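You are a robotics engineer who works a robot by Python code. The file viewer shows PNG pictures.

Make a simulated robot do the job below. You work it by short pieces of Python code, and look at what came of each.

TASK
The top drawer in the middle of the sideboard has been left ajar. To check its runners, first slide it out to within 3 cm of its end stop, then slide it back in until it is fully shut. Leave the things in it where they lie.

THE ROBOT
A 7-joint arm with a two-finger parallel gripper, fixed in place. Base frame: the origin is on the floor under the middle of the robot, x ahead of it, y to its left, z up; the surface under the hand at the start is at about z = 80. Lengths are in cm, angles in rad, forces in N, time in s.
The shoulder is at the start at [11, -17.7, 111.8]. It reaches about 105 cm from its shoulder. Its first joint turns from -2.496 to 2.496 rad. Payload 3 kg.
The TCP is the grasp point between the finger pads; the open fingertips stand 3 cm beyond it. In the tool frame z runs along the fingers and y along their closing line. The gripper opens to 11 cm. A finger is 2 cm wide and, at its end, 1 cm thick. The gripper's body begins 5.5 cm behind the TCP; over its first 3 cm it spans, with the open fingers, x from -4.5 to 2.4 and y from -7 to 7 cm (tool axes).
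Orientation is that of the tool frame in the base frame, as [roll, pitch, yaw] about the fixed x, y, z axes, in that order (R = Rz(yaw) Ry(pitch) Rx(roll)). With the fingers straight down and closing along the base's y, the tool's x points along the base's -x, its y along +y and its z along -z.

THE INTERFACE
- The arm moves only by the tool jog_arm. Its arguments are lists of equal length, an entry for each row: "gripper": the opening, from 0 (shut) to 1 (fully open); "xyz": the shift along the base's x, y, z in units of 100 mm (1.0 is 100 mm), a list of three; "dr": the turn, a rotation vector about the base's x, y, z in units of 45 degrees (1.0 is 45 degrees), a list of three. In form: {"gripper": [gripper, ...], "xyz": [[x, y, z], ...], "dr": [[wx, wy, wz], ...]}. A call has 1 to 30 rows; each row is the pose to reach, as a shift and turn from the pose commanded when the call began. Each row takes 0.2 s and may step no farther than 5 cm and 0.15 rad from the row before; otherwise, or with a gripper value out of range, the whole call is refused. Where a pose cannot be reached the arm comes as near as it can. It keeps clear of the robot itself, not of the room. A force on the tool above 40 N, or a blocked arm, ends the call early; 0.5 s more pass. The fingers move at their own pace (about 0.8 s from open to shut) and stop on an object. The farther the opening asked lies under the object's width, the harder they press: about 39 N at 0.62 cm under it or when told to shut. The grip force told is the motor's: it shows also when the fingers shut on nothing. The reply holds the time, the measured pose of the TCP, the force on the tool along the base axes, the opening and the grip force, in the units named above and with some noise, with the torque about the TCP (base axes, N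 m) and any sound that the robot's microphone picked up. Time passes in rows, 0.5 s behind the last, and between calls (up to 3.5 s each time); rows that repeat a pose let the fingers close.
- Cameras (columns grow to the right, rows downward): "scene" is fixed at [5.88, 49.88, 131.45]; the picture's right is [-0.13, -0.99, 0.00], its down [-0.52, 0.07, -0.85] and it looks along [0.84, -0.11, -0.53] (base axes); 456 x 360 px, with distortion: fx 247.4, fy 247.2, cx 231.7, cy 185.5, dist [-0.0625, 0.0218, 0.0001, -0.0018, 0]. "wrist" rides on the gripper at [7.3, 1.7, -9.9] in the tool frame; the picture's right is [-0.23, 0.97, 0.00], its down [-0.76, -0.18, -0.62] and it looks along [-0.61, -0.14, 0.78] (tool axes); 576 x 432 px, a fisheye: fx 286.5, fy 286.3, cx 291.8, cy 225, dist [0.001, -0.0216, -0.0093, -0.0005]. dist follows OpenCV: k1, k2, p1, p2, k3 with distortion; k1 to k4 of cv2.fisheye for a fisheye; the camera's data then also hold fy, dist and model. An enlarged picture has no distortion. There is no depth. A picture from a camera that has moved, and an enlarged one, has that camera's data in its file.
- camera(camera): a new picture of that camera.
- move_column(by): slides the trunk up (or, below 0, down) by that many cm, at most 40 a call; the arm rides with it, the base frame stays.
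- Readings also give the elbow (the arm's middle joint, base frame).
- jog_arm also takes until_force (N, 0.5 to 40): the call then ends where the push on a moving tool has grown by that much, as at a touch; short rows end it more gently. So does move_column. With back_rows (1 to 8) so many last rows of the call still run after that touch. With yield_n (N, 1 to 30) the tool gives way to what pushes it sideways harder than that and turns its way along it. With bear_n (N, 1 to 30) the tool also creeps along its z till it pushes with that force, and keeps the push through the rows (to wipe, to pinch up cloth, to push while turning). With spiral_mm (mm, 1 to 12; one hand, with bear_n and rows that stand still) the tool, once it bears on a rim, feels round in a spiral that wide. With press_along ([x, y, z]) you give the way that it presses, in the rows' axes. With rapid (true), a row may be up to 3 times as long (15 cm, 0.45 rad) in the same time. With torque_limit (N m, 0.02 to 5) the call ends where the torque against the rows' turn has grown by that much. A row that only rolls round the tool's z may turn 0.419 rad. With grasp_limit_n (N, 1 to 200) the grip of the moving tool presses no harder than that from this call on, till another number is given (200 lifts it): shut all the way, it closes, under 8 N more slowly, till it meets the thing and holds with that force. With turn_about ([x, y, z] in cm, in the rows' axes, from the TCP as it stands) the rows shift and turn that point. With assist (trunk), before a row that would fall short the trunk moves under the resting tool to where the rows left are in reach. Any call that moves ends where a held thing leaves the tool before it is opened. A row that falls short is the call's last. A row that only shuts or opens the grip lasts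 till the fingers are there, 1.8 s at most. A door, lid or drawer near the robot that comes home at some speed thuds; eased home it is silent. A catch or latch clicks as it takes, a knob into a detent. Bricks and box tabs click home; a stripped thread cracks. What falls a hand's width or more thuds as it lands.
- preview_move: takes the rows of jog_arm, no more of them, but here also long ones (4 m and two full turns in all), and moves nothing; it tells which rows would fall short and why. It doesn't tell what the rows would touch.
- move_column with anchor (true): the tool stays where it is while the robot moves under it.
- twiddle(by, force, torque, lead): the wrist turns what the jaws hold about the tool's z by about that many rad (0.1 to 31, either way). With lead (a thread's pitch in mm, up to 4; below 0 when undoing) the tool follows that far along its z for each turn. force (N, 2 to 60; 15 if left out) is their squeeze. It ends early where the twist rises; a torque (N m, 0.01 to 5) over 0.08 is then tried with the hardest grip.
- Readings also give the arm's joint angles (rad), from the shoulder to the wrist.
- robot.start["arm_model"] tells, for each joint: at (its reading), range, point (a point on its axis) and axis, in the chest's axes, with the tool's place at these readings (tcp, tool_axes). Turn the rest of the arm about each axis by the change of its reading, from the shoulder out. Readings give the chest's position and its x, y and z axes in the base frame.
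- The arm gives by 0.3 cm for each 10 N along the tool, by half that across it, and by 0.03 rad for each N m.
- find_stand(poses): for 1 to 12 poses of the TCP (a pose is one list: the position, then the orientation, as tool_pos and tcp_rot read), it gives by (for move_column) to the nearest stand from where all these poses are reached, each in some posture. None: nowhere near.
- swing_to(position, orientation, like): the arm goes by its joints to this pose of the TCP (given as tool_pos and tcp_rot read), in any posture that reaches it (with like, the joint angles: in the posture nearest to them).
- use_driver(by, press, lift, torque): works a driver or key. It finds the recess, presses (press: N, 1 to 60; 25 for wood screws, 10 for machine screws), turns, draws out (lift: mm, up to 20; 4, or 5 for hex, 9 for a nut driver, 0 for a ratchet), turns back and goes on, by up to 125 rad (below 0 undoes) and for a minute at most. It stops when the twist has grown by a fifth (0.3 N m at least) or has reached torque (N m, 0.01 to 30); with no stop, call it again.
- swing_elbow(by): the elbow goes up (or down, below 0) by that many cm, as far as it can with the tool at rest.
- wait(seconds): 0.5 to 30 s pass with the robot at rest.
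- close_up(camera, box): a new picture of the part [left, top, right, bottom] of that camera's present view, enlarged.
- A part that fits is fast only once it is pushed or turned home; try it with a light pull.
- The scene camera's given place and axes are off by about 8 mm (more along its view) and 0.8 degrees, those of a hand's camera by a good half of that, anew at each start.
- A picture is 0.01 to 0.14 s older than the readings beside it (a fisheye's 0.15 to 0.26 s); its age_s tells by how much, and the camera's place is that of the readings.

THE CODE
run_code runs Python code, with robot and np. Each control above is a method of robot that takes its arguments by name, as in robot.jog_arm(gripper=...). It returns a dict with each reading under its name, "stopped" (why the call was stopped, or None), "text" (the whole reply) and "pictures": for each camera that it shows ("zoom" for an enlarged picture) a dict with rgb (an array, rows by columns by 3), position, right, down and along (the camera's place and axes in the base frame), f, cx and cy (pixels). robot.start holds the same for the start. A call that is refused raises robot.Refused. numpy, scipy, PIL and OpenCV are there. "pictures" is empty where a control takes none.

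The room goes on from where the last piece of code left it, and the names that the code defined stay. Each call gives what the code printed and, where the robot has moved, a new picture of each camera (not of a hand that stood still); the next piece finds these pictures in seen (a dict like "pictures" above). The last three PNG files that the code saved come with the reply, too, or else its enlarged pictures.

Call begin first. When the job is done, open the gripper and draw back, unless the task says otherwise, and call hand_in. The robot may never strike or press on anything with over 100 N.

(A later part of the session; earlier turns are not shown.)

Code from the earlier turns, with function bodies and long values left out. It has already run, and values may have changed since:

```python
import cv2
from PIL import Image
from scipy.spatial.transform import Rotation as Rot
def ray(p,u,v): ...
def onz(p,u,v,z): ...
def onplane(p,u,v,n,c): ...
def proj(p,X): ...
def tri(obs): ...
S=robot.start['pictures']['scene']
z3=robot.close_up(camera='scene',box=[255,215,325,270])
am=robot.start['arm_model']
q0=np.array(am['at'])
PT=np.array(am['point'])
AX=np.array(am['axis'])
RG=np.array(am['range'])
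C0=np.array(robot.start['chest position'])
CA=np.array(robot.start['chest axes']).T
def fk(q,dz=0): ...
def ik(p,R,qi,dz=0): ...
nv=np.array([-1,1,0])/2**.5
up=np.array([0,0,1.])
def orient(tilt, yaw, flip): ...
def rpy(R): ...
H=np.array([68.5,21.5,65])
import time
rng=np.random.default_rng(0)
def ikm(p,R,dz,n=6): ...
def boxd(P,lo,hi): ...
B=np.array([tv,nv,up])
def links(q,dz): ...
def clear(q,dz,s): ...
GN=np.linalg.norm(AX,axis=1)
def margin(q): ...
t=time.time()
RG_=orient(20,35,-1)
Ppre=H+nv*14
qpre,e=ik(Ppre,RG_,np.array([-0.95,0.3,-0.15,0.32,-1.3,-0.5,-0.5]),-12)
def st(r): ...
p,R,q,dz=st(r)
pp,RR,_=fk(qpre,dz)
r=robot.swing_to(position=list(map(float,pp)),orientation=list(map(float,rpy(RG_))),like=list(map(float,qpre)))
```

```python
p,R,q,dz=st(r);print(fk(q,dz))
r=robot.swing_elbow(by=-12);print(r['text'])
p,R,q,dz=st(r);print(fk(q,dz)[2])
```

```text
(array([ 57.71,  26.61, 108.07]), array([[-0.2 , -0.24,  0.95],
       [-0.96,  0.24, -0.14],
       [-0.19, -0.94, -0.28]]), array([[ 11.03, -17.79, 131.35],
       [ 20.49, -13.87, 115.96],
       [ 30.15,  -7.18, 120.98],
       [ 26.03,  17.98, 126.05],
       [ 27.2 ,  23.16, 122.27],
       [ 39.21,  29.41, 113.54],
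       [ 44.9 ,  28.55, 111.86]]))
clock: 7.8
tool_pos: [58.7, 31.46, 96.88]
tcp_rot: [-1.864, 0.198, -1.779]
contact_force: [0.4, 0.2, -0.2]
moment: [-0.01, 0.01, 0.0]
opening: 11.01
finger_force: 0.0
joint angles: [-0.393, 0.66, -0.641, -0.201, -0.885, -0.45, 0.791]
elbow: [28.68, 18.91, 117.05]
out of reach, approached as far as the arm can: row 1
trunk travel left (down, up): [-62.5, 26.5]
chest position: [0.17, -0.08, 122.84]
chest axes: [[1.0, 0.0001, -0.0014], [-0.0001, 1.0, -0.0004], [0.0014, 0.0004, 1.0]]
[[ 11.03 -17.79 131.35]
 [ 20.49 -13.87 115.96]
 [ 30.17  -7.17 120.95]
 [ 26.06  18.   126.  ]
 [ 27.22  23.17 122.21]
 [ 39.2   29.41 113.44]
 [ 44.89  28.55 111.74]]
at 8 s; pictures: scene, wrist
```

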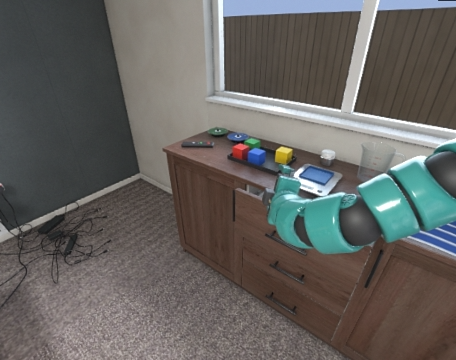

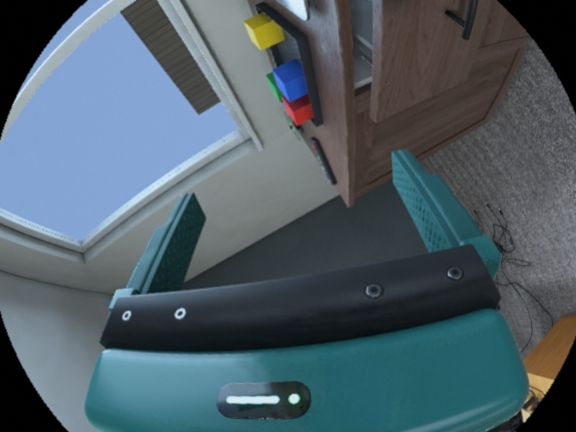

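```python
UA=AX/GN[:,None]; NH=np.round(GN).astype(int)
# link direction before each joint group, at the start
dirs=[UA[0].copy()]
d=UA[0].copy()
HP=[];HA=[];HJ=[]
prev=PT[0]
HP.append(PT[0]);HA.append(UA[0]);HJ.append(0)
for j in range(1,7):
    if NH[j]==1:
        print('roll',j,d,UA[j],np.linalg.norm(PT[j]-prev))
        HP.append(PT[j]);HA.append(UA[j]);HJ.append(j);d=UA[j].copy();prev=PT[j];continue
    ds=[Rot.from_rotvec(UA[j]*q0[j]*k).apply(d) for k in range(NH[j]+1)]
    M=np.c_[ds[0],sum(ds[1:-1])]
    (a,L),*_=np.linalg.lstsq(M,PT[j]-prev,rcond=None)
    print(j,a,L,M@[a,L]-(PT[j]-prev))
    x=prev+a*ds[0]
    for k in range(NH[j]):
        HP.append(x.copy());HA.append(UA[j]);HJ.append(j);x=x+L*ds[k+1]
    d=ds[-1];prev=PT[j]
HP=np.array(HP);HA=np.array(HA)
def rod(a,t):
    K=np.array([[0,-a[2],a[1]],[a[2],0,-a[0]],[-a[1],a[0],0]]);return np.eye(3)+np.sin(t)*K+(1-np.cos(t))*K@K
TA=np.array(am['tool_axes']).T;TC=np.array(am['tcp'])
def fk(q,dz=0):
    R=np.eye(3);t=np.zeros(3);pts=[]
    for P,A,j in zip(HP,HA,HJ):
        pts.append(R@P+t)
        Ri=rod(A,q[j]-q0[j]);t=t+R@(P-Ri@P);R=R@Ri
    c=C0+[0,0,dz]
    return CA@(R@TC+t)+c,CA@R@TA,np.array(pts)@CA.T+c
def links(q,dz): return fk(q,dz)[2]
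print(fk(q,dz),p,R)
```

```text
1 8.495114808282176 6.515606773051942 [-0. -0.  0.]
2 6.512767958034902 6.514683422878457 [-0.  0.  0.]
3 6.432944378191786 6.541190583647272 [ 0. -0.  0.]
roll 4 [0.83 0.28 0.48] [0.83 0.28 0.48] 6.518849591760803
5 5.903378528852752 6.514894562491715 [-0.  0. -0.]
roll 6 [ 0. -0. -1.] [ 0. -0. -1.] 6.000083332754637
(array([58.6 , 31.27, 96.76]), array([[-0.2 , -0.24,  0.95],
       [-0.96,  0.24, -0.14],
       [-0.19, -0.94, -0.28]]), array([[ 11.03, -17.79, 131.35],
       [ 11.03, -17.79, 122.85],
       [ 14.72, -16.26, 117.71],
       [ 20.55, -13.85, 116.09],
       [ 26.07, -11.56, 118.68],
       [ 29.  ,  -6.12, 120.76],
       [ 28.2 ,   0.22, 121.49],
       [ 27.87,   6.73, 121.01],
       [ 28.05,  13.06, 119.35],
       [ 28.74,  18.93, 116.55],
       [ 29.9 ,  24.1 , 112.76],
       [ 30.95,  28.79, 109.32],
       [ 34.63,  32.52, 105.46],
       [ 40.11,  34.07, 102.29],
       [ 45.8 ,  33.21, 100.59]])) [58.7  31.46 96.88] [[-0.2  -0.24  0.95]
 [-0.96  0.24 -0.14]
 [-0.2  -0.94 -0.28]]
at 8 s; pictures: none, as the robot has not moved
```

```python
qnow=q.copy()
def ik2(p,R,qi,dz,it=40,bias=None):
    q=np.clip(np.array(qi,float),RG[:,0],RG[:,1])
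    for _ in range(it):
        Rr=np.eye(3);t=np.zeros(3);ps=[];ax=[]
        for P,A,j in zip(HP,HA,HJ):
            ps.append(Rr@P+t);ax.append(Rr@A)
            Ri=rod(A,q[j]-q0[j]);t=t+Rr@(P-Ri@P);Rr=Rr@Ri
        tc=CA@(Rr@TC+t);ps=np.array(ps)@CA.T;ax=np.array(ax)@CA.T
        e=np.r_[p-(tc+C0+[0,0,dz]),30*cv2.Rodrigues(R@(CA@Rr@TA).T)[0].ravel()]
        ne=np.linalg.norm(e)
        if ne<0.02: break
        Jh=np.c_[np.cross(ax,tc-ps),30*ax]
        J=np.zeros((6,7))
        for k,j in enumerate(HJ): J[:,j]+=Jh[k]
        J=J/GN
        e=e*min(1,12/ne)
        free=np.ones(7)
        for _2 in range(3):
            Jf=J*free
            dq=Jf.T@np.linalg.solve(Jf@Jf.T+4*np.eye(6),e)/GN
            bad=((q<=RG[:,0]+1e-6)&(dq<0))|((q>=RG[:,1]-1e-6)&(dq>0))
            if not bad.any(): break
            free[bad]=0
        q=np.clip(q+dq,RG[:,0],RG[:,1])
    return q,ne
t=time.time()
for tilt,yaw in [(0,35),(20,20),(20,35),(35,20),(35,35),(45,30),(15,45)]:
  for dz_ in (-5,-15,-25,-35):
    R_=orient(tilt,yaw,-1);out=[]
    for k in range(8):
        qi=rng.uniform(RG[:,0],RG[:,1])*0.7;qi[0]=rng.uniform(-1.6,0.2)
        qq,e=ik2(H+nv*28,R_,qi,dz_)
        if e>0.1: continue
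        L=[]
        for s in (28,20,10,0,-6):
            qq,e=ik2(H+nv*s,R_,qq,dz_);L.append((e,min(clear(qq,dz_,s)),margin(qq),qq))
        if max(l[0] for l in L)<0.1: out.append((min(l[1] for l in L),min(l[2] for l in L),L[3][3],L[0][3]))
    out.sort(key=lambda o:-o[0]-5*o[1])
    print(tilt,yaw,dz_,len(out),*(('clr %.1f mar %.2f'%out[0][:2],out[0][2],out[0][3]) if out else ()))
print(time.time()-t)
```

```text
0 35 -5 0
0 35 -15 4 clr 12.8 mar 0.40 [-0.78  0.23 -0.16  0.31 -1.62 -0.37 -0.44] [-1.24  0.37 -0.12  0.11 -1.68 -0.55 -0.01]
0 35 -25 3 clr 12.8 mar 0.41 [-0.79  0.27 -0.17  0.35 -1.51 -0.38 -0.73] [-1.24  0.39 -0.13  0.17 -1.69 -0.54 -0.28]
0 35 -35 7 clr 12.8 mar 0.35 [-0.51  0.32 -0.43  0.32 -1.77 -0.39 -0.85] [-1.04  0.45 -0.28  0.15 -1.76 -0.56 -0.42]
20 20 -5 0
20 20 -15 0
20 20 -25 0
20 20 -35 0
20 35 -5 5 clr 12.2 mar 0.55 [-1.33  0.2   0.32  0.29 -0.67 -0.45 -0.17] [-1.56  0.37  0.11  0.1  -1.19 -0.5   0.24]
20 35 -15 6 clr 12.2 mar 0.40 [-0.94  0.25 -0.01  0.37 -1.06 -0.46 -0.56] [-1.36  0.36 -0.04  0.19 -1.33 -0.55 -0.08]
20 35 -25 5 clr 12.2 mar 0.09 [-0.64  0.3  -0.32  0.36  1.71  0.45  2.39] [-1.1   0.41 -0.24  0.19  1.64  0.58  2.91]
20 35 -35 1 clr 12.2 mar 0.26 [-0.76  0.37 -0.2   0.36 -1.25 -0.51 -0.91] [-1.21  0.47 -0.16  0.19 -1.43 -0.59 -0.39]
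35 20 -5 0
35 20 -15 5 clr 12.2 mar 0.26 [-1.58  0.36  0.48  0.2  -0.47 -0.52 -0.31] [-1.46  0.5   0.07  0.04 -1.   -0.58  0.21]
35 20 -25 4 clr 12.2 mar 0.23 [-1.56  0.43  0.46  0.2  -0.62 -0.54 -0.48] [-1.46  0.55  0.07  0.04 -1.05 -0.6   0.07]
35 20 -35 0
35 35 -5 4 clr 10.8 mar 0.47 [-0.67  0.23 -0.21  0.34 -1.13 -0.42 -0.42] [-1.12  0.34 -0.18  0.19 -1.26 -0.53  0.14]
35 35 -15 3 clr 10.8 mar 0.00 [-0.16  0.24 -0.63  0.26 -1.66 -0.41 -0.45] [-0.74  0.39 -0.45  0.15 -1.43 -0.57  0.1 ]
35 35 -25 4 clr 10.8 mar 0.24 [-0.77  0.33 -0.16  0.39 -1.04 -0.55 -0.75] [-1.2   0.41 -0.14  0.24 -1.24 -0.6  -0.25]
35 35 -35 6 clr 10.8 mar 0.21 [-1.15  0.4   0.23  0.37 -0.6  -0.61 -0.77] [-1.53  0.49  0.11  0.21 -1.08 -0.6  -0.36]
45 30 -5 3 clr 10.0 mar 0.38 [-0.53  0.25 -0.3   0.32 -1.12 -0.47 -0.4 ] [-1.    0.36 -0.24  0.18 -1.14 -0.55  0.19]
45 30 -15 5 clr 10.0 mar 0.23 [-0.55  0.3  -0.33  0.35 -1.14 -0.53 -0.55] [-0.99  0.39 -0.27  0.21 -1.17 -0.6   0.01]
45 30 -25 4 clr 10.0 mar 0.12 [-0.79  0.37 -0.1   0.37 -0.89 -0.62 -0.66] [-1.21  0.45 -0.11  0.23 -1.06 -0.64 -0.17]
45 30 -35 7 clr 10.0 mar 0.03 [-0.66  0.45 -0.21  0.33  2.16  0.65  2.44] [-1.11  0.53 -0.17  0.18  2.1   0.67  2.96]
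15 45 -5 3 clr 11.0 mar 0.00 [ 1.46 -0.11 -0.58 -0.25  2.86 -0.39  0.03] [ 1.21 -0.32 -0.35 -0.1   2.11 -0.42  0.23]
15 45 -15 3 clr 11.0 mar 0.60 [-0.65  0.21 -0.26  0.38 -1.31 -0.33 -0.73] [-1.13  0.31 -0.21  0.24 -1.59 -0.48 -0.2 ]
15 45 -25 6 clr 11.0 mar 0.53 [-0.8   0.26 -0.13  0.42 -1.07 -0.42 -0.93] [-1.27  0.35 -0.11  0.28 -1.44 -0.5  -0.44]
15 45 -35 4 clr 11.0 mar 0.46 [-0.65  0.33 -0.31  0.41 -1.25 -0.43 -1.09] [-1.12  0.41 -0.24  0.26 -1.54 -0.53 -0.57]
17.34284996986389
at 8 s; pictures: none, as the robot has not moved
```

```python
p,R,q,dz=st(r)
qa,e=ik2(p,RG_,[-1.03,0.3,-0.14,0.32,-1.38,-0.5,-0.47],dz);print(qa,e,margin(qa));print(fk(qa,dz)[2])
for a in np.linspace(0,1,6):
    qq=q+(qa-q)*a
    pp,RR,pts=fk(qq,dz)
    print(round(a,1),pp,B@pp,np.array(clear(qq,dz,0)),pts[9])
r=robot.swing_to(position=list(map(float,p)),orientation=list(map(float,rpy(RG_))),like=list(map(float,qa)))
print(r['text'])
```

```text
[-1.05  0.28 -0.13  0.3  -1.38 -0.49 -0.31] 0.01972746431128827 0.5834389546681351
[[ 11.03 -17.79 131.35]
 [ 11.03 -17.79 122.85]
 [ 11.92 -16.25 116.59]
 [ 13.63 -13.29 111.04]
 [ 16.04  -9.14 106.64]
 [ 17.72  -4.6  102.28]
 [ 18.62   0.18  98.07]
 [ 20.15   5.95  95.39]
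 [ 22.15  12.12  94.53]
 [ 24.45  18.15  95.58]
 [ 26.84  23.5   98.43]
 [ 29.01  28.35 101.01]
 [ 33.9   32.38 102.52]
 [ 40.17  34.14 102.35]
 [ 45.87  33.31 100.67]]
0.0 [58.6  31.27 96.76] [ 63.55 -19.32  96.76] [38.14 36.69] [ 28.74  18.93 116.55]
0.2 [53.09 42.29 96.63] [67.44 -7.64 96.63] [39.29 45.46] [ 27.67  21.68 115.29]
0.4 [52.03 47.15 97.37] [70.13 -3.45 97.37] [38.23 44.41] [ 27.28  23.24 112.13]
0.6 [54.36 46.15 96.83] [71.07 -5.8  96.83] [36.98 41.87] [ 26.84  23.34 107.2 ]
0.8 [57.41 40.26 95.85] [ 69.06 -12.12  95.85] [35.28 39.22] [ 25.9   21.66 101.3 ]
1.0 [58.7  31.44 96.88] [ 63.74 -19.27  96.88] [33.29 36.75] [24.45 18.15 95.58]
clock: 9.0
tool_pos: [58.69, 31.5, 96.92]
tcp_rot: [-1.866, 0.198, -1.778]
contact_force: [0.6, 0.4, 0.1]
moment: [-0.01, -0.01, -0.01]
opening: 11.01
finger_force: 0.0
joint angles: [-0.393, 0.66, -0.641, -0.199, -0.885, -0.45, 0.789]
elbow: [28.68, 18.91, 117.05]
trunk travel left (down, up): [-62.5, 26.5]
chest position: [0.17, -0.08, 122.84]
chest axes: [[1.0, 0.0, -0.0013], [0.0, 1.0, -0.0004], [0.0013, 0.0004, 1.0]]
at 9 s; pictures: scene, wrist
```

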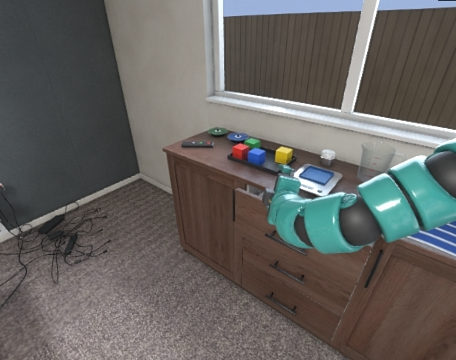

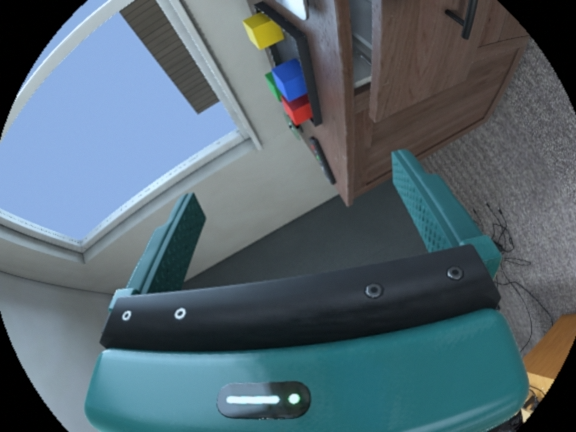

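```python
def manifold(p,R,dz,n=80):
    out=[]
    for k in range(n):
        qi=rng.uniform(RG[:,0],RG[:,1])*0.9;qi[0]=rng.uniform(-1.8,0.5)
        qq,e=ik2(p,R,qi,dz,it=50)
        if e<0.1 and all(np.abs((qq-o)*GN).max()>0.25 for o in out): out.append(qq)
    return sorted(out,key=lambda o:o[0])
for o in manifold(p,RG_,dz):
    P=fk(o,dz)[2]
    print(o,'elbow',P[9],'rmin %.1f'%np.linalg.norm(P[3:,:2],axis=1).min(),'mar %.2f'%margin(o))
rows=[(nv*s/10).tolist() for s in (-5,-10,-14,-20,0,5,10,14,20)]
pv=robot.preview_move(gripper=[1]*len(rows),xyz=rows,dr=[[0,0,0]]*len(rows));print(pv['text'])
```

```text
[-2.14  0.42  0.62  0.    2.15  0.34 -3.  ] elbow [ 20.67  19.96 106.21] rmin 4.2 mar 0.00
[-2.06  0.31  0.59  0.11 -0.62 -0.42 -0.04] elbow [ 22.95  17.61 101.66] rmin 7.6 mar 0.08
[-1.93  0.64  0.6  -0.2   1.16  0.35 -2.38] elbow [ 24.39  21.6  115.98] rmin 5.9 mar 0.01
[-1.8   0.27  0.46  0.23  2.52  0.5   3.  ] elbow [25.68 16.33 98.41] rmin 11.3 mar 0.00
[-1.73  0.27  0.42  0.24 -0.66 -0.51 -0.16] elbow [25.98 16.32 97.81] rmin 12.0 mar 0.41
[-1.46  0.27  0.22  0.29 -0.92 -0.52 -0.26] elbow [26.09 16.98 95.81] rmin 14.6 mar 0.49
[-1.29  0.27  0.08  0.3  -1.11 -0.51 -0.3 ] elbow [25.49 17.6  95.26] rmin 16.1 mar 0.52
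[-1.14  0.28 -0.05  0.3   1.86  0.49  2.83] elbow [24.82 18.03 95.34] rmin 17.5 mar 0.17
[-1.12  0.28 -0.07  0.3  -1.31 -0.49 -0.31] elbow [24.73 18.07 95.37] rmin 17.7 mar 0.56
[-0.98  0.28 -0.18  0.29  1.69  0.48  2.84] elbow [24.24 18.2  95.88] rmin 18.8 mar 0.16
[-0.92  0.28 -0.23  0.28 -1.52 -0.48 -0.29] elbow [24.07 18.18 96.19] rmin 19.1 mar 0.62
[-0.55  0.27 -0.48  0.21  1.3   0.47  3.  ] elbow [24.34 17.07 98.91] rmin 21.1 mar 0.00
[-0.5   0.27 -0.51  0.2  -1.87 -0.47 -0.12] elbow [24.54 16.82 99.29] rmin 21.5 mar 0.24
[ 1.   -0.42 -0.62 -0.   -1.    0.34 -3.  ] elbow [ 20.66  20.01 106.34] rmin 4.1 mar 0.00
[ 1.19 -0.28 -0.54 -0.17  2.57 -0.46 -0.09] elbow [ 24.42  16.75 100.03] rmin 9.5 mar 0.17
every row is in reach
at 9 s; pictures: scene, wrist
```

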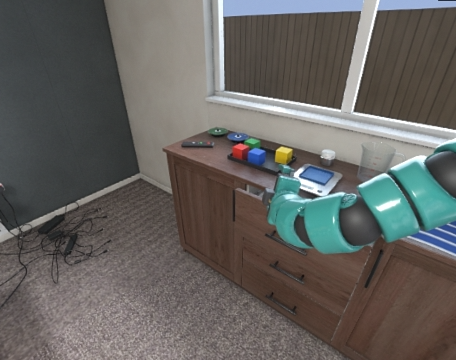

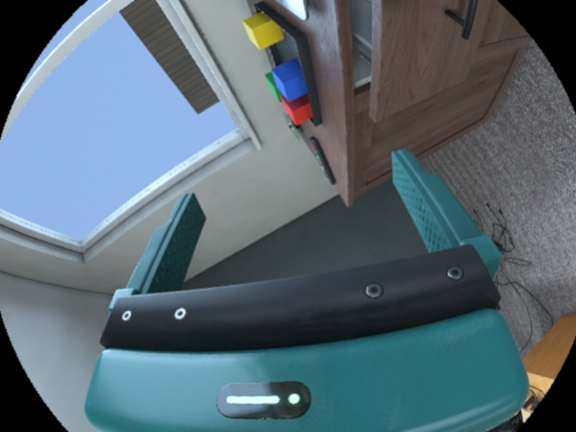

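```python
W1=seen['wrist']
def lin(d,step=2.0,g=1,rot=None,**kw):
    d=np.array(d,float);rv=np.zeros(3) if rot is None else np.array(rot,float)
    n=int(max(1,np.ceil(np.linalg.norm(d)/step),np.ceil(np.linalg.norm(rv)/0.1)))
    a=np.arange(1,n+1)/n
    return robot.jog_arm(gripper=[g]*n,xyz=[(d*k/10).tolist() for k in a],dr=[(rv*k/(np.pi/4)).tolist() for k in a],**kw)
def rep(r,s=0,ddz=0):
    p,R,q,dz=st(r)
    print('t',r['clock'],'tnz',B@p,'F',B@np.array(r['contact_force']),'M',r['moment'],'open',r['opening'],r['finger_force'],'q',q,'clr',np.array(clear(q,dz+ddz,s)),r['stopped'])
    std=('clock','tool_pos','tcp_rot','contact_force','moment','opening','finger_force','joint angles','elbow','trunk travel','chest')
    for l in r['text'].split('\n'):
        if not l.startswith(std): print('   ',l)
for s in (7,0,-6):
    r=lin(-nv*(7 if s>-6 else 6));rep(r,s,-32)
    if r['stopped']:break
```

```text
t 10.5 tnz [ 63.71 -26.21  96.84] F [ 0.21 -0.35 -1.4 ] M [-0.03, -0.07, 0.03] open 11.01 0.1 q [-0.32  0.66 -0.64 -0.24 -0.98 -0.4   0.93] clr [16.58 14.08] None
    joints allow a turn about the tool's z of: [0.0, 0.0]
t 10.8 tnz [ 63.7  -26.23  96.86] F [-0.57  0.14  0.6 ] M [0.05, -0.03, 0.02] open 11.01 0.0 q [-0.32  0.66 -0.64 -0.24 -0.98 -0.4   0.93] clr [16.74 21.06] None
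    out of reach, approached as far as the arm can: row 1 (row 1: joint 2, 3 at its end (1 is at the shoulder); short by 1.6 cm and 0.0 rad)
    joints allow a turn about the tool's z of: [0.0, 0.0]
t 11.1 tnz [ 63.7  -26.21  96.88] F [-0.21 -0.35  0.4 ] M [-0.01, 0.01, 0.01] open 11.01 0.1 q [-0.32  0.66 -0.64 -0.24 -0.98 -0.4   0.93] clr [16.78 27.12] None
    out of reach, approached as far as the arm can: row 1 (row 1: joint 2, 3 at its end (1 is at the shoulder); short by 2.1 cm and 0.0 rad)
    joints allow a turn about the tool's z of: [0.0, 0.0]
at 11 s; pictures: scene, wrist
```

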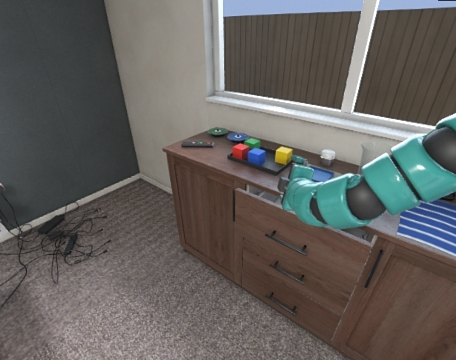

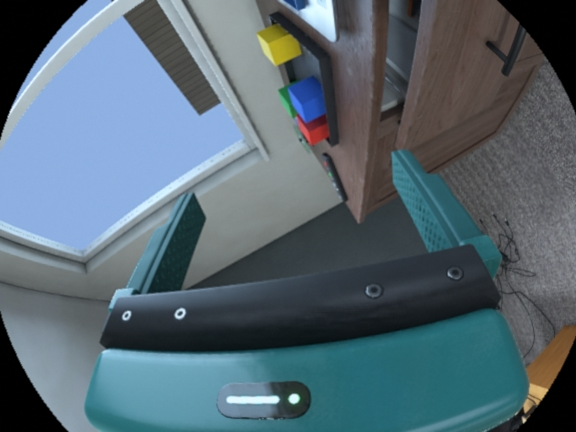

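```python
W2=seen['wrist']
r=lin(nv*7);rep(r,14,-32)
p,R,q,dz=st(r)
for like in ([-0.5,0.27,-0.51,0.2,-1.87,-0.47,-0.12],):
    qa,e=ik2(p,RG_,like,dz);print(qa,e)
    try:
        r=robot.swing_to(position=list(map(float,p)),orientation=list(map(float,rpy(RG_))),like=list(map(float,qa)));rep(r,14,-32)
    except robot.Refused as ex: print(ex)
print(fk(qa,dz)[2])
```

```text
t 12.4 tnz [ 63.87 -19.42  96.84] F [ 0.99 -0.57  0.7 ] M [0.0, -0.01, -0.04] open 11.01 0.0 q [-0.41  0.61 -0.6  -0.19 -1.04 -0.46  0.83] clr [17.   14.04] None
    joints allow a turn about the tool's z of: [2.094, -4.014]
[-0.52  0.27 -0.47  0.18 -1.86 -0.46 -0.04] 0.011656600323668966
t 16.0 tnz [ 63.76 -19.52  96.77] F [-0.64 -0.21 -0.9 ] M [-0.03, 0.01, -0.02] open 11.01 0.1 q [-0.54  0.26 -0.47  0.2  -1.86 -0.46 -0.07] clr [18.28 13.99] None
[[ 11.03 -17.79 134.9 ]
 [ 11.03 -17.79 126.4 ]
 [ 12.51 -16.94 120.12]
 [ 15.38 -15.3  114.5 ]
 [ 19.42 -12.98 109.95]
 [ 21.54  -8.33 105.9 ]
 [ 21.27  -2.47 103.28]
 [ 21.72   3.82 101.51]
 [ 22.89  10.2  100.71]
 [ 24.74  16.47 100.9 ]
 [ 27.2   22.4  102.07]
 [ 29.42  27.76 103.13]
 [ 34.22  32.16 103.26]
 [ 40.36  34.12 102.31]
 [ 46.07  33.29 100.63]]
at 16 s; pictures: scene, wrist
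```

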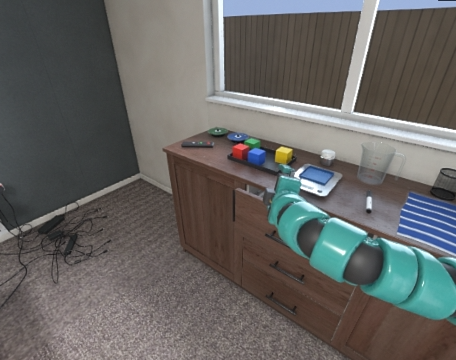

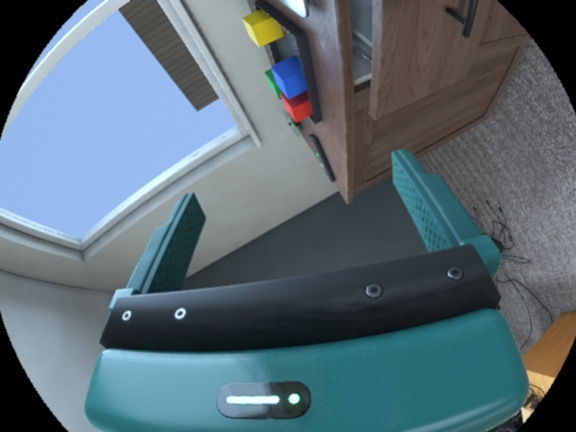

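```python
s=14
for ds in (-7,-7,-6,10,10,6,6,4,4):
    r=lin(nv*ds);s=B[1]@np.array(r['tool_pos'])-H@nv;rep(r,s,-32);print('      s',round(s,1),'dz',round(st(r)[3],1))
    if abs(s+6)<1: W3=robot.camera(camera='wrist')['pictures']['wrist']
    if r['stopped'] or 'out of reach' in r['text']:break
Image.fromarray(W3['rgb']).resize((1152,864),Image.LANCZOS).save('w3.png')
```

```text
t 17.3 tnz [ 63.84 -26.41  96.94] F [-0.42  0.57  0.2 ] M [-0.01, -0.01, 0.02] open 11.01 0.0 q [-0.46  0.23 -0.46  0.24 -1.84 -0.41 -0.2 ] clr [17.88 14.06] None
    joints allow a turn about the tool's z of: [3.316, -2.967]
      s 6.8 dz 22.8
t 18.6 tnz [ 63.65 -33.45  96.54] F [ 0.57 -0.99  0.4 ] M [0.0, 0.01, 0.01] open 11.01 0.1 q [-0.36  0.21 -0.46  0.27 -1.78 -0.36 -0.32] clr [17.39 14.08] None
    joints allow a turn about the tool's z of: [3.316, -2.793]
      s -0.2 dz 22.8
t 20.3 tnz [ 63.61 -39.63  96.88] F [ 0.14 -0.71  0.2 ] M [-0.03, 0.0, 0.0] open 11.01 0.1 q [-0.25  0.21 -0.46  0.28 -1.7  -0.32 -0.41] clr [11.74 14.14] None
    joints allow a turn about the tool's z of: [3.491, -2.793]
      s -6.4 dz 22.8
t 21.9 tnz [ 63.79 -29.47  96.7 ] F [-0.07 -0.07  0.8 ] M [0.0, -0.01, -0.02] open 11.01 0.0 q [-0.45  0.22 -0.45  0.26 -1.79 -0.38 -0.27] clr [17.87 13.99] None
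    joints allow a turn about the tool's z of: [3.316, -2.793]
      s 3.8 dz 22.8
t 23.4 tnz [ 63.77 -19.45  96.6 ] F [ 0.78 -0.21  0.  ] M [-0.02, 0.01, 0.04] open 11.01 0.1 q [-0.56  0.26 -0.45  0.2  -1.84 -0.46 -0.07] clr [18.51 14.02] None
    joints allow a turn about the tool's z of: [3.142, -3.142]
      s 13.8 dz 23.3
t 24.4 tnz [ 63.92 -13.12  96.81] F [ 0.64 -0.49  0.5 ] M [-0.02, 0.02, 0.01] open 11.01 0.0 q [-0.63  0.31 -0.45  0.14 -1.77 -0.51  0.09] clr [18.95 14.13] None
    joints allow a turn about the tool's z of: [2.967, -4.014]
      s 20.1 dz 23.3
t 26.0 tnz [63.95 -7.38 96.85] F [-0.71 -0.99 -0.1 ] M [0.01, 0.01, -0.01] open 11.01 0.0 q [-0.76  0.38 -0.41  0.07 -1.6  -0.55  0.25] clr [20.33 12.48] None
    joints allow a turn about the tool's z of: [2.967, -3.84]
      s 25.9 dz 23.3
t 27.0 tnz [63.84 -3.39 96.81] F [-0.21 -0.07 -0.8 ] M [0.0, 0.0, 0.0] open 11.01 0.0 q [-0.94  0.42 -0.32  0.03 -1.46 -0.56  0.36] clr [22.18 11.13] None
    joints allow a turn about the tool's z of: [2.793, -3.665]
      s 29.8 dz 23.3
t 32.1 tnz [63.7   0.52 96.89] F [ 0.14  0.   -0.1 ] M [0.04, 0.0, 0.0] open 11.01 0.0 q [-1.45  0.47 -0.01 -0.02 -1.29 -0.52  0.45] clr [24.06 13.56] None
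    joints allow a turn about the tool's z of: [0.0, 0.0]
      s 33.8 dz 23.1
at 32 s; pictures: scene, wrist, w3.png
```

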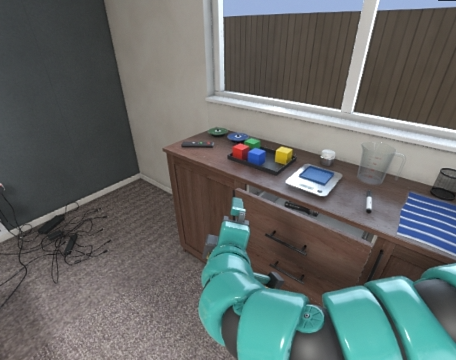

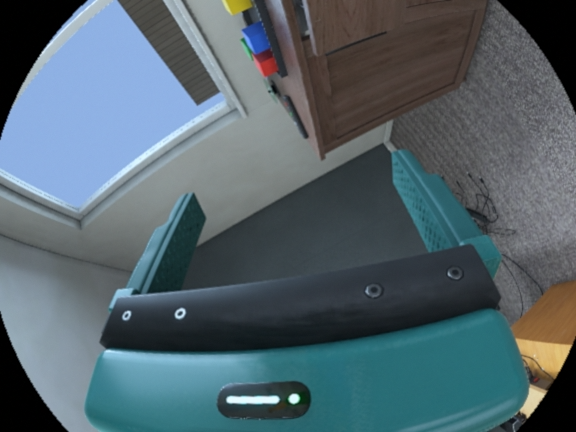

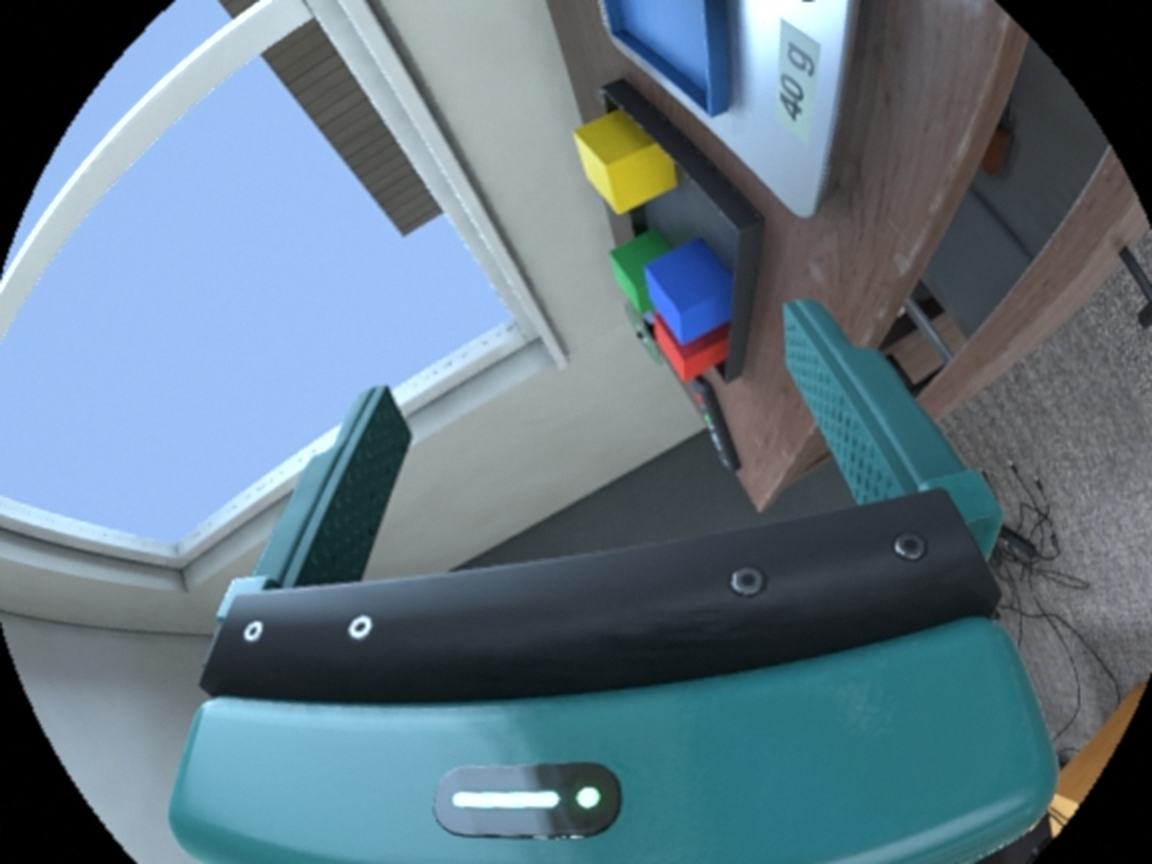

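```python
for ds in (-6,-7,-7):
    r=lin(nv*ds);s=B[1]@np.array(r['tool_pos'])-H@nv;rep(r,0,-32);print('      s',round(s,1),'dz',round(st(r)[3],1))
    if r['stopped'] or 'out of reach' in r['text']:break
p,R,q,dz=st(r);print(fk(q,dz-32)[2]@B.T)
```

```text
t 33.8 tnz [63.99 -5.49 96.71] F [-0.71 -0.28 -0.4 ] M [-0.01, 0.01, 0.01] open 11.01 0.0 q [-1.76  0.39  0.25  0.09 -1.1  -0.48  0.18] clr [24.19 41.31] None
    joints allow a turn about the tool's z of: [2.793, -3.84]
      s 27.7 dz 23.1
t 35.1 tnz [ 63.91 -12.39  96.8 ] F [ 0.28 -0.42  0.2 ] M [0.01, -0.02, 0.02] open 11.01 0.1 q [-1.78  0.31  0.34  0.17 -0.87 -0.49  0.01] clr [23.77 34.88] None
    joints allow a turn about the tool's z of: [2.967, -4.014]
      s 20.8 dz 23.2
t 36.8 tnz [ 63.71 -19.22  96.96] F [ 0.49 -0.49  0.4 ] M [-0.01, -0.01, 0.03] open 11.01 0.1 q [-1.7   0.26  0.38  0.24 -0.71 -0.5  -0.1 ] clr [23.4  28.17] None
    joints allow a turn about the tool's z of: [3.142, -4.014]
      s 14.0 dz 23.2
[[ -4.78 -20.38 102.97]
 [ -4.78 -20.38  94.47]
 [ -3.77 -19.07  88.17]
 [ -1.8  -16.55  82.5 ]
 [  0.99 -12.96  77.83]
 [  5.5  -11.14  73.5 ]
 [ 11.01 -11.34  70.18]
 [ 17.12 -10.67  67.97]
 [ 23.42  -9.16  67.04]
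 [ 29.55  -6.9   67.46]
 [ 35.13  -4.02  69.19]
 [ 40.19  -1.41  70.76]
 [ 46.68  -1.39  71.33]
 [ 52.51  -4.22  70.63]
 [ 55.96  -8.83  68.95]]
at 37 s; pictures: scene, wrist
```

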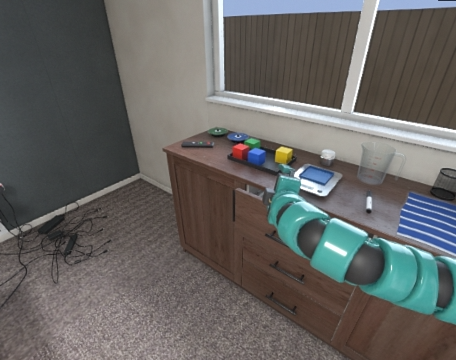

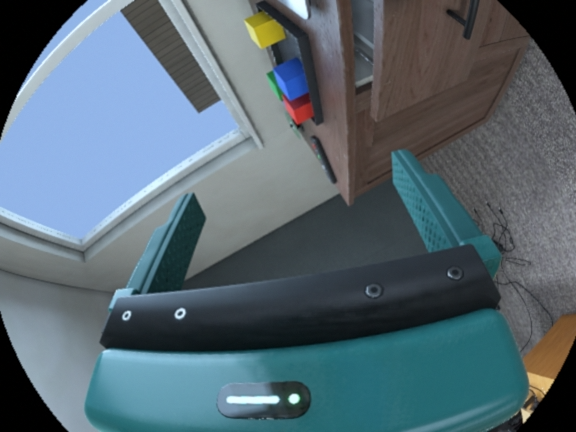

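```python
r=robot.move_column(by=-18,until_force=8);rep(r)
W4=robot.camera(camera='wrist')['pictures']['wrist']
if not r['stopped']:
    r=robot.move_column(by=-12,until_force=8);rep(r)
W5=robot.camera(camera='wrist')['pictures']['wrist']
Image.fromarray(W4['rgb']).resize((1152,864),Image.LANCZOS).save('w4.png')
Image.fromarray(W5['rgb']).resize((1152,864),Image.LANCZOS).save('w5.png')
```

```text
t 48.5 tnz [ 63.74 -19.12  78.87] F [ 0.14  0.28 -0.4 ] M [0.01, -0.01, -0.01] open 11.01 0.1 q [-1.66  0.26  0.36  0.24 -0.74 -0.5  -0.1 ] clr [29.6  28.89] None
t 56.5 tnz [ 63.82 -19.38  66.91] F [ 0.64 -0.35 -0.4 ] M [-0.05, 0.0, -0.02] open 11.01 0.1 q [-1.68  0.26  0.37  0.24 -0.73 -0.5  -0.1 ] clr [24.22 28.07] None
at 57 s; pictures: scene, wrist, w4.png, w5.png
```

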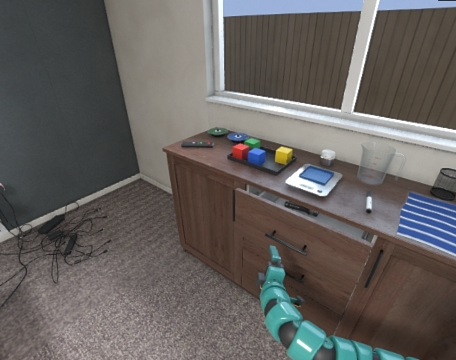

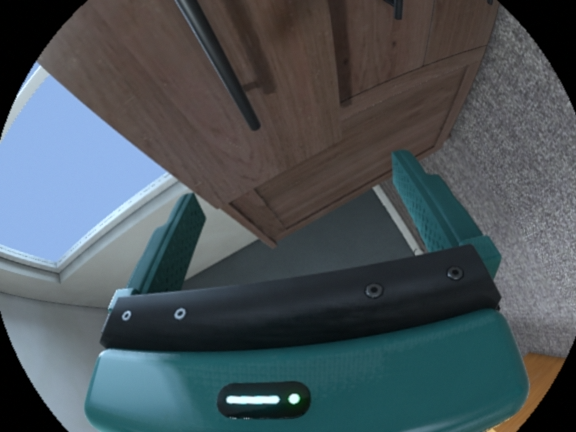

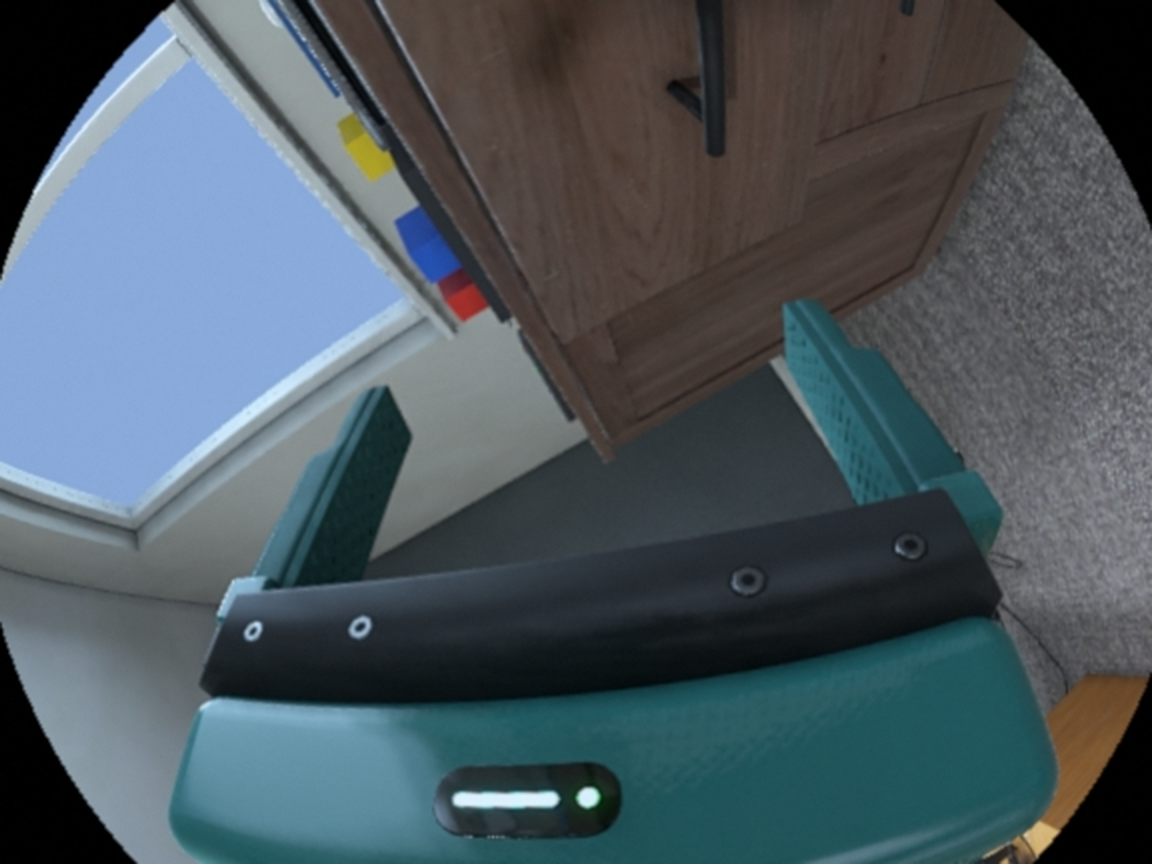

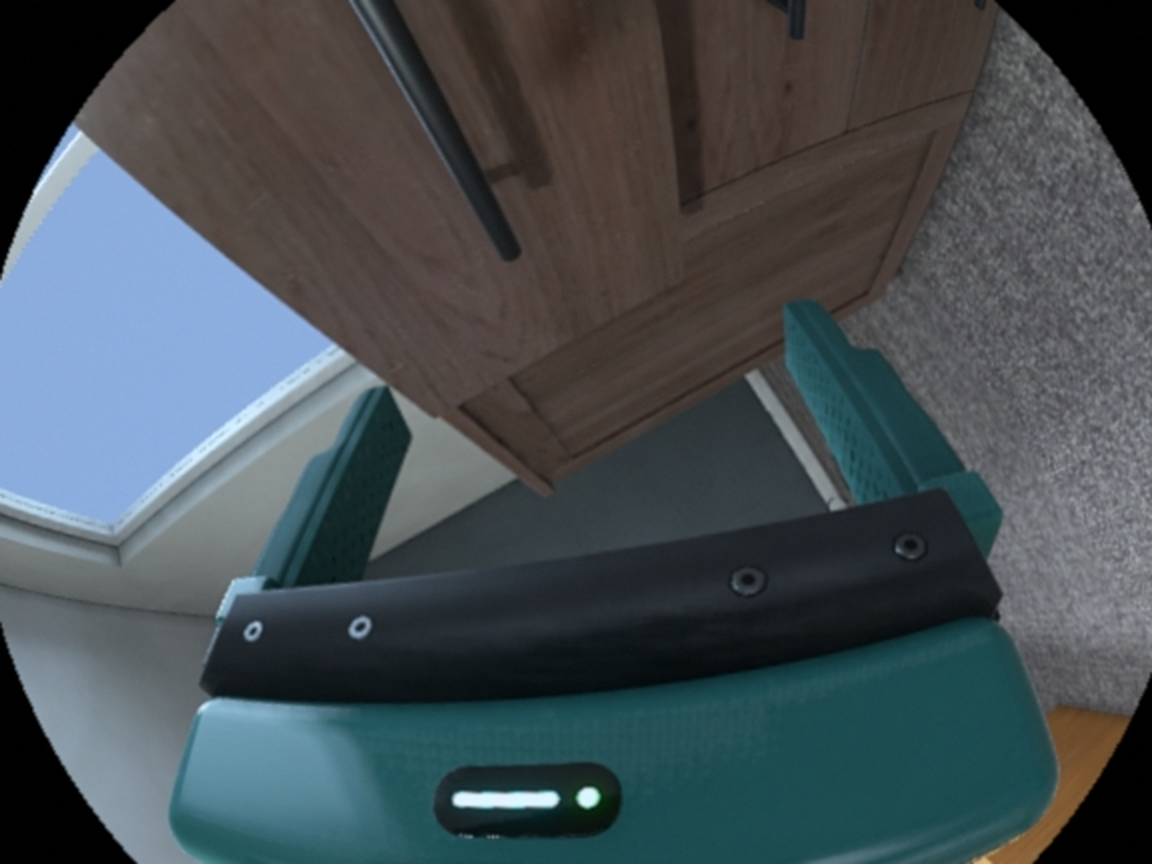

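```python
h=lambda u,v:(u/2-0.25,v/2-0.25)
X,e=tri([(W4,*h(716,151)),(W5,*h(511,255)),(W2,505.5,73),(W1,467,37.5)]);print('bar end',B@X,np.array(e))
X,e=tri([(W4,*h(716,151)),(W5,*h(511,255))]);print('bar end',B@X,np.array(e))
Z3=z3['pictures']['zoom']
X2,e=tri([(W4,*h(716,151)),(W5,*h(511,255)),(Z3,68,126)]);print('bar end+scene',B@X2,np.array(e))
X3,e=tri([(W4,*h(672,88)),(W2,488,43),(W1,448,12)]);print('post foot',B@X3,np.array(e))
print('post foot on z', B@onz(W4,*h(672,88),X[2]))
for uv in [(68,126),(331,256),(128,106),(326,201)]: print(uv,B@onz(Z3,*uv,X[2]))
X4,e=tri([(W4,*h(562,343)),(W5,*h(440,415)),(W1,377,122),(W2,405,152)]);print('corner',B@X4,np.array(e))
X5,e=tri([(W4,*h(608,462)),(W5,*h(547,497)),(W1,350,207),(W2,359,223)]);print('top corner',B@X5,np.array(e))
for uv in [(511,255),(440,130),(372,0)]: print(B@onplane(W5,*h(*uv),nv,X@nv))
for uv in [(716,151),(713,80),(709,0)]: print(B@onz(W4,*h(*uv),X[2]))
```

```text
bar end [ 73.87 -33.06  65.8 ] [0.17 0.1  0.09 0.2 ]
bar end [ 74.37 -33.4   65.71] [0.02 0.02]
bar end+scene [ 72.01 -31.76  66.31] [0.65 0.59 0.53]
post foot [ 71.75 -36.69  66.15] [0.1  0.1  0.15]
post foot on z [ 72.58 -37.46  65.71]
(68, 126) [ 71.81 -32.53  65.71]
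(331, 256) [ 55.21 -32.45  65.71]
(128, 106) [ 69.81 -36.27  65.71]
(326, 201) [ 57.07 -36.14  65.71]
corner [ 91.79 -37.17  76.88] [0.44 0.32 0.07 0.21]
top corner [146.35 -43.02  79.08] [0.08 0.04 0.38 0.39]
[ 74.39 -33.4   65.71]
[ 65.45 -33.4   65.84]
[ 59.01 -33.4   65.72]
[ 74.36 -33.41  65.71]
[ 69.47 -33.55  65.71]
[ 64.76 -33.54  65.71]
at 57 s; pictures: none, as the robot has not moved
```

```python
G=B.T@np.array([64.8,-33.3,65.7]);zt=RG_[:,2];ap=-(nv*np.cos(np.radians(20))+up*np.sin(np.radians(20)))
Pg=G-1.0*zt
def goto(P,g,R_=None,step=1.5,**kw):
    global r
    p,R,q,dz=st(r)
    rv=None if R_ is None else Rot.from_matrix(R_@R.T).as_rotvec()
    r=lin(P-p,step=step,g=g,rot=rv,**kw);rep(r);return r
r=goto(Pg-6*ap,0.37,RG_,until_force=6)
W6=robot.camera(camera='wrist')['pictures']['wrist']
im=cv2.resize(W6['rgb'],None,fx=2,fy=2,interpolation=cv2.INTER_CUBIC)
def mark(im,P,X,c=(255,0,0)):
    u,v=proj(P,X);cv2.circle(im,(int(u*2+.5),int(v*2+.5)),3,c,-1)
for t_ in (58,61,64.8,68,71,74.2): mark(im,W6,B.T@np.array([t_,-33.3,65.7]))
p,R,q,dz=st(r)
for sy in (-1,1):
    for sx in (-1,1): mark(im,W6,p+R@np.array([sx,sy*r['opening']/2,3]),(255,255,0))
Image.fromarray(im).save('w6.png')
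```

```text
t 59.9 tnz [ 64.29 -26.74  68.04] F [-0.28 -0.57 -0.3 ] M [-0.02, -0.05, 0.01] open 4.0 0.1 q [-1.55  0.23  0.41  0.28 -0.59 -0.49 -0.18] clr [23.97 20.59] None
    joints allow a turn about the tool's z of: [3.316, -2.967]
at 60 s; pictures: scene, wrist, w6.png
```

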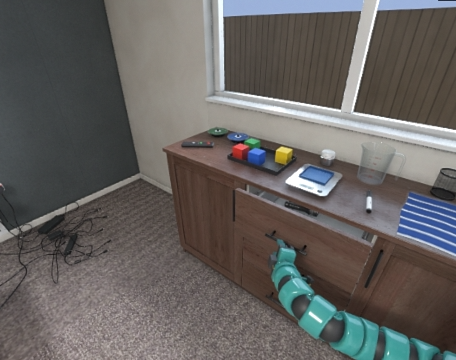

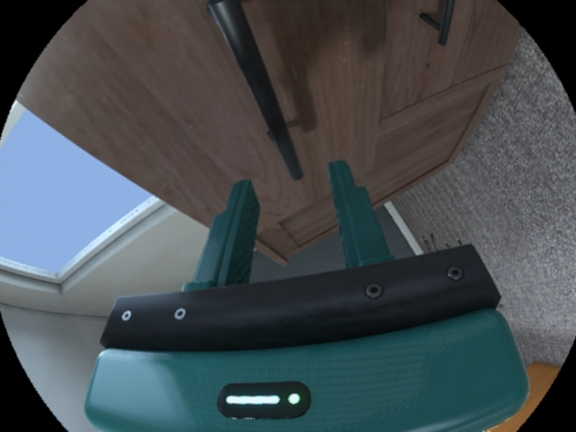

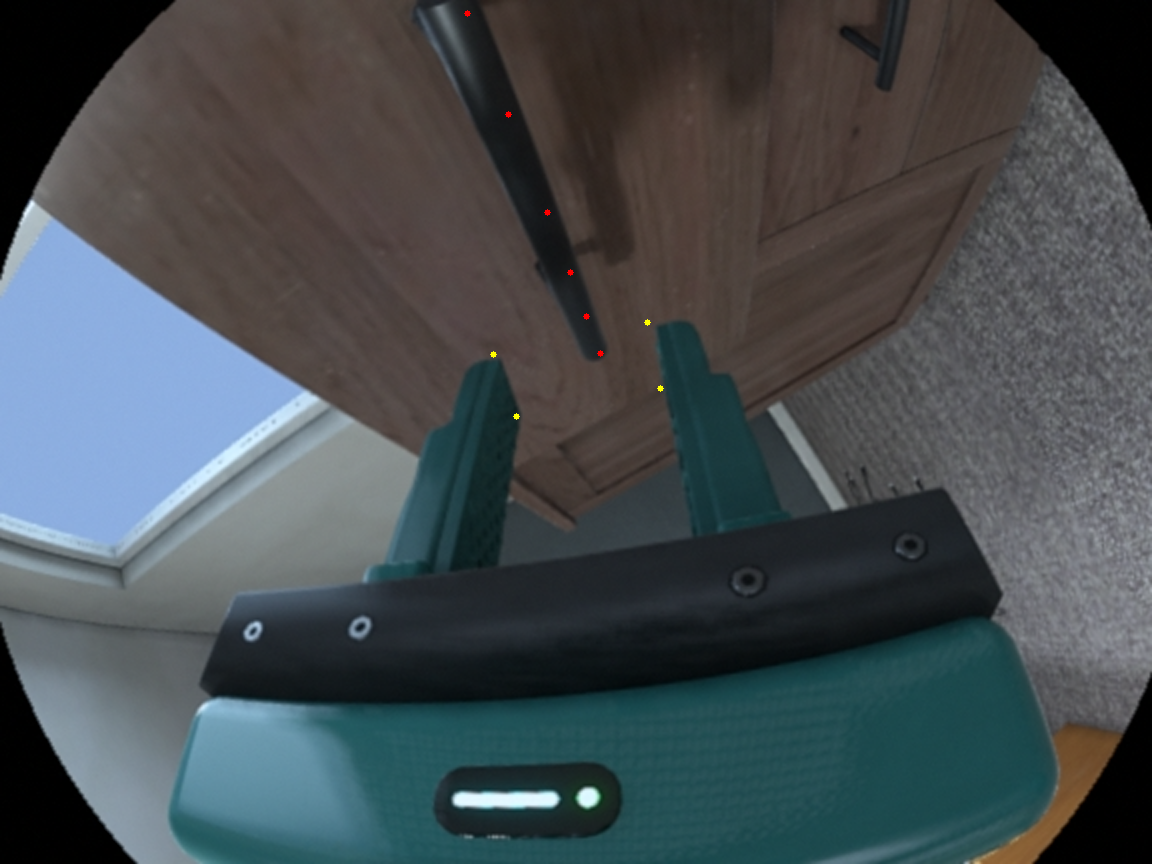

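```python
def plane(P,a,b):
    o,d1=ray(P,*h(*a));_,d2=ray(P,*h(*b));n=np.cross(d1,d2);n/=np.linalg.norm(n);return B@n,n@o
pl=[plane(W4,(716,151),(709,0)),plane(W5,(511,255),(372,0)),plane(W6,(594,353),(445,13))]
for t_ in (60,65,72):
    A=np.array([n[1:] for n,c in pl]);b=np.array([c-n[0]*t_ for n,c in pl])
    x=np.linalg.lstsq(A,b,rcond=None)[0];print(t_,x,A@x-b)
G=B.T@np.array([65.0,-33.2,66.1]);Pg=G-1.0*zt
r=goto(Pg-2.0*ap,0.33,RG_,step=0.7,until_force=4)
W7=robot.camera(camera='wrist')['pictures']['wrist']
im=cv2.resize(W7['rgb'],None,fx=2,fy=2,interpolation=cv2.INTER_CUBIC)
for t_ in (58,61,65,68,71,74.2): mark(im,W7,B.T@np.array([t_,-33.2,66.1]))
Image.fromarray(im).save('w7.png')
zz=robot.close_up(camera='scene',box=[250,210,330,275]);Image.fromarray(zz['pictures']['zoom']['rgb']).save('z.png')
```

```text
60 [-33.43  65.87] [-0.03 -0.15  0.18]
65 [-33.38  65.85] [-0.03 -0.14  0.16]
72 [-33.32  65.83] [-0.03 -0.11  0.13]
t 62.0 tnz [ 64.26 -30.75  66.94] F [ 0.42 -0.14  0.2 ] M [0.0, 0.01, 0.02] open 3.63 0.1 q [-1.5   0.22  0.41  0.28 -0.55 -0.47 -0.18] clr [20.89 16.89] None
    joints allow a turn about the tool's z of: [3.316, -2.967]
at 62 s; pictures: scene, wrist, w7.png, z.png
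```

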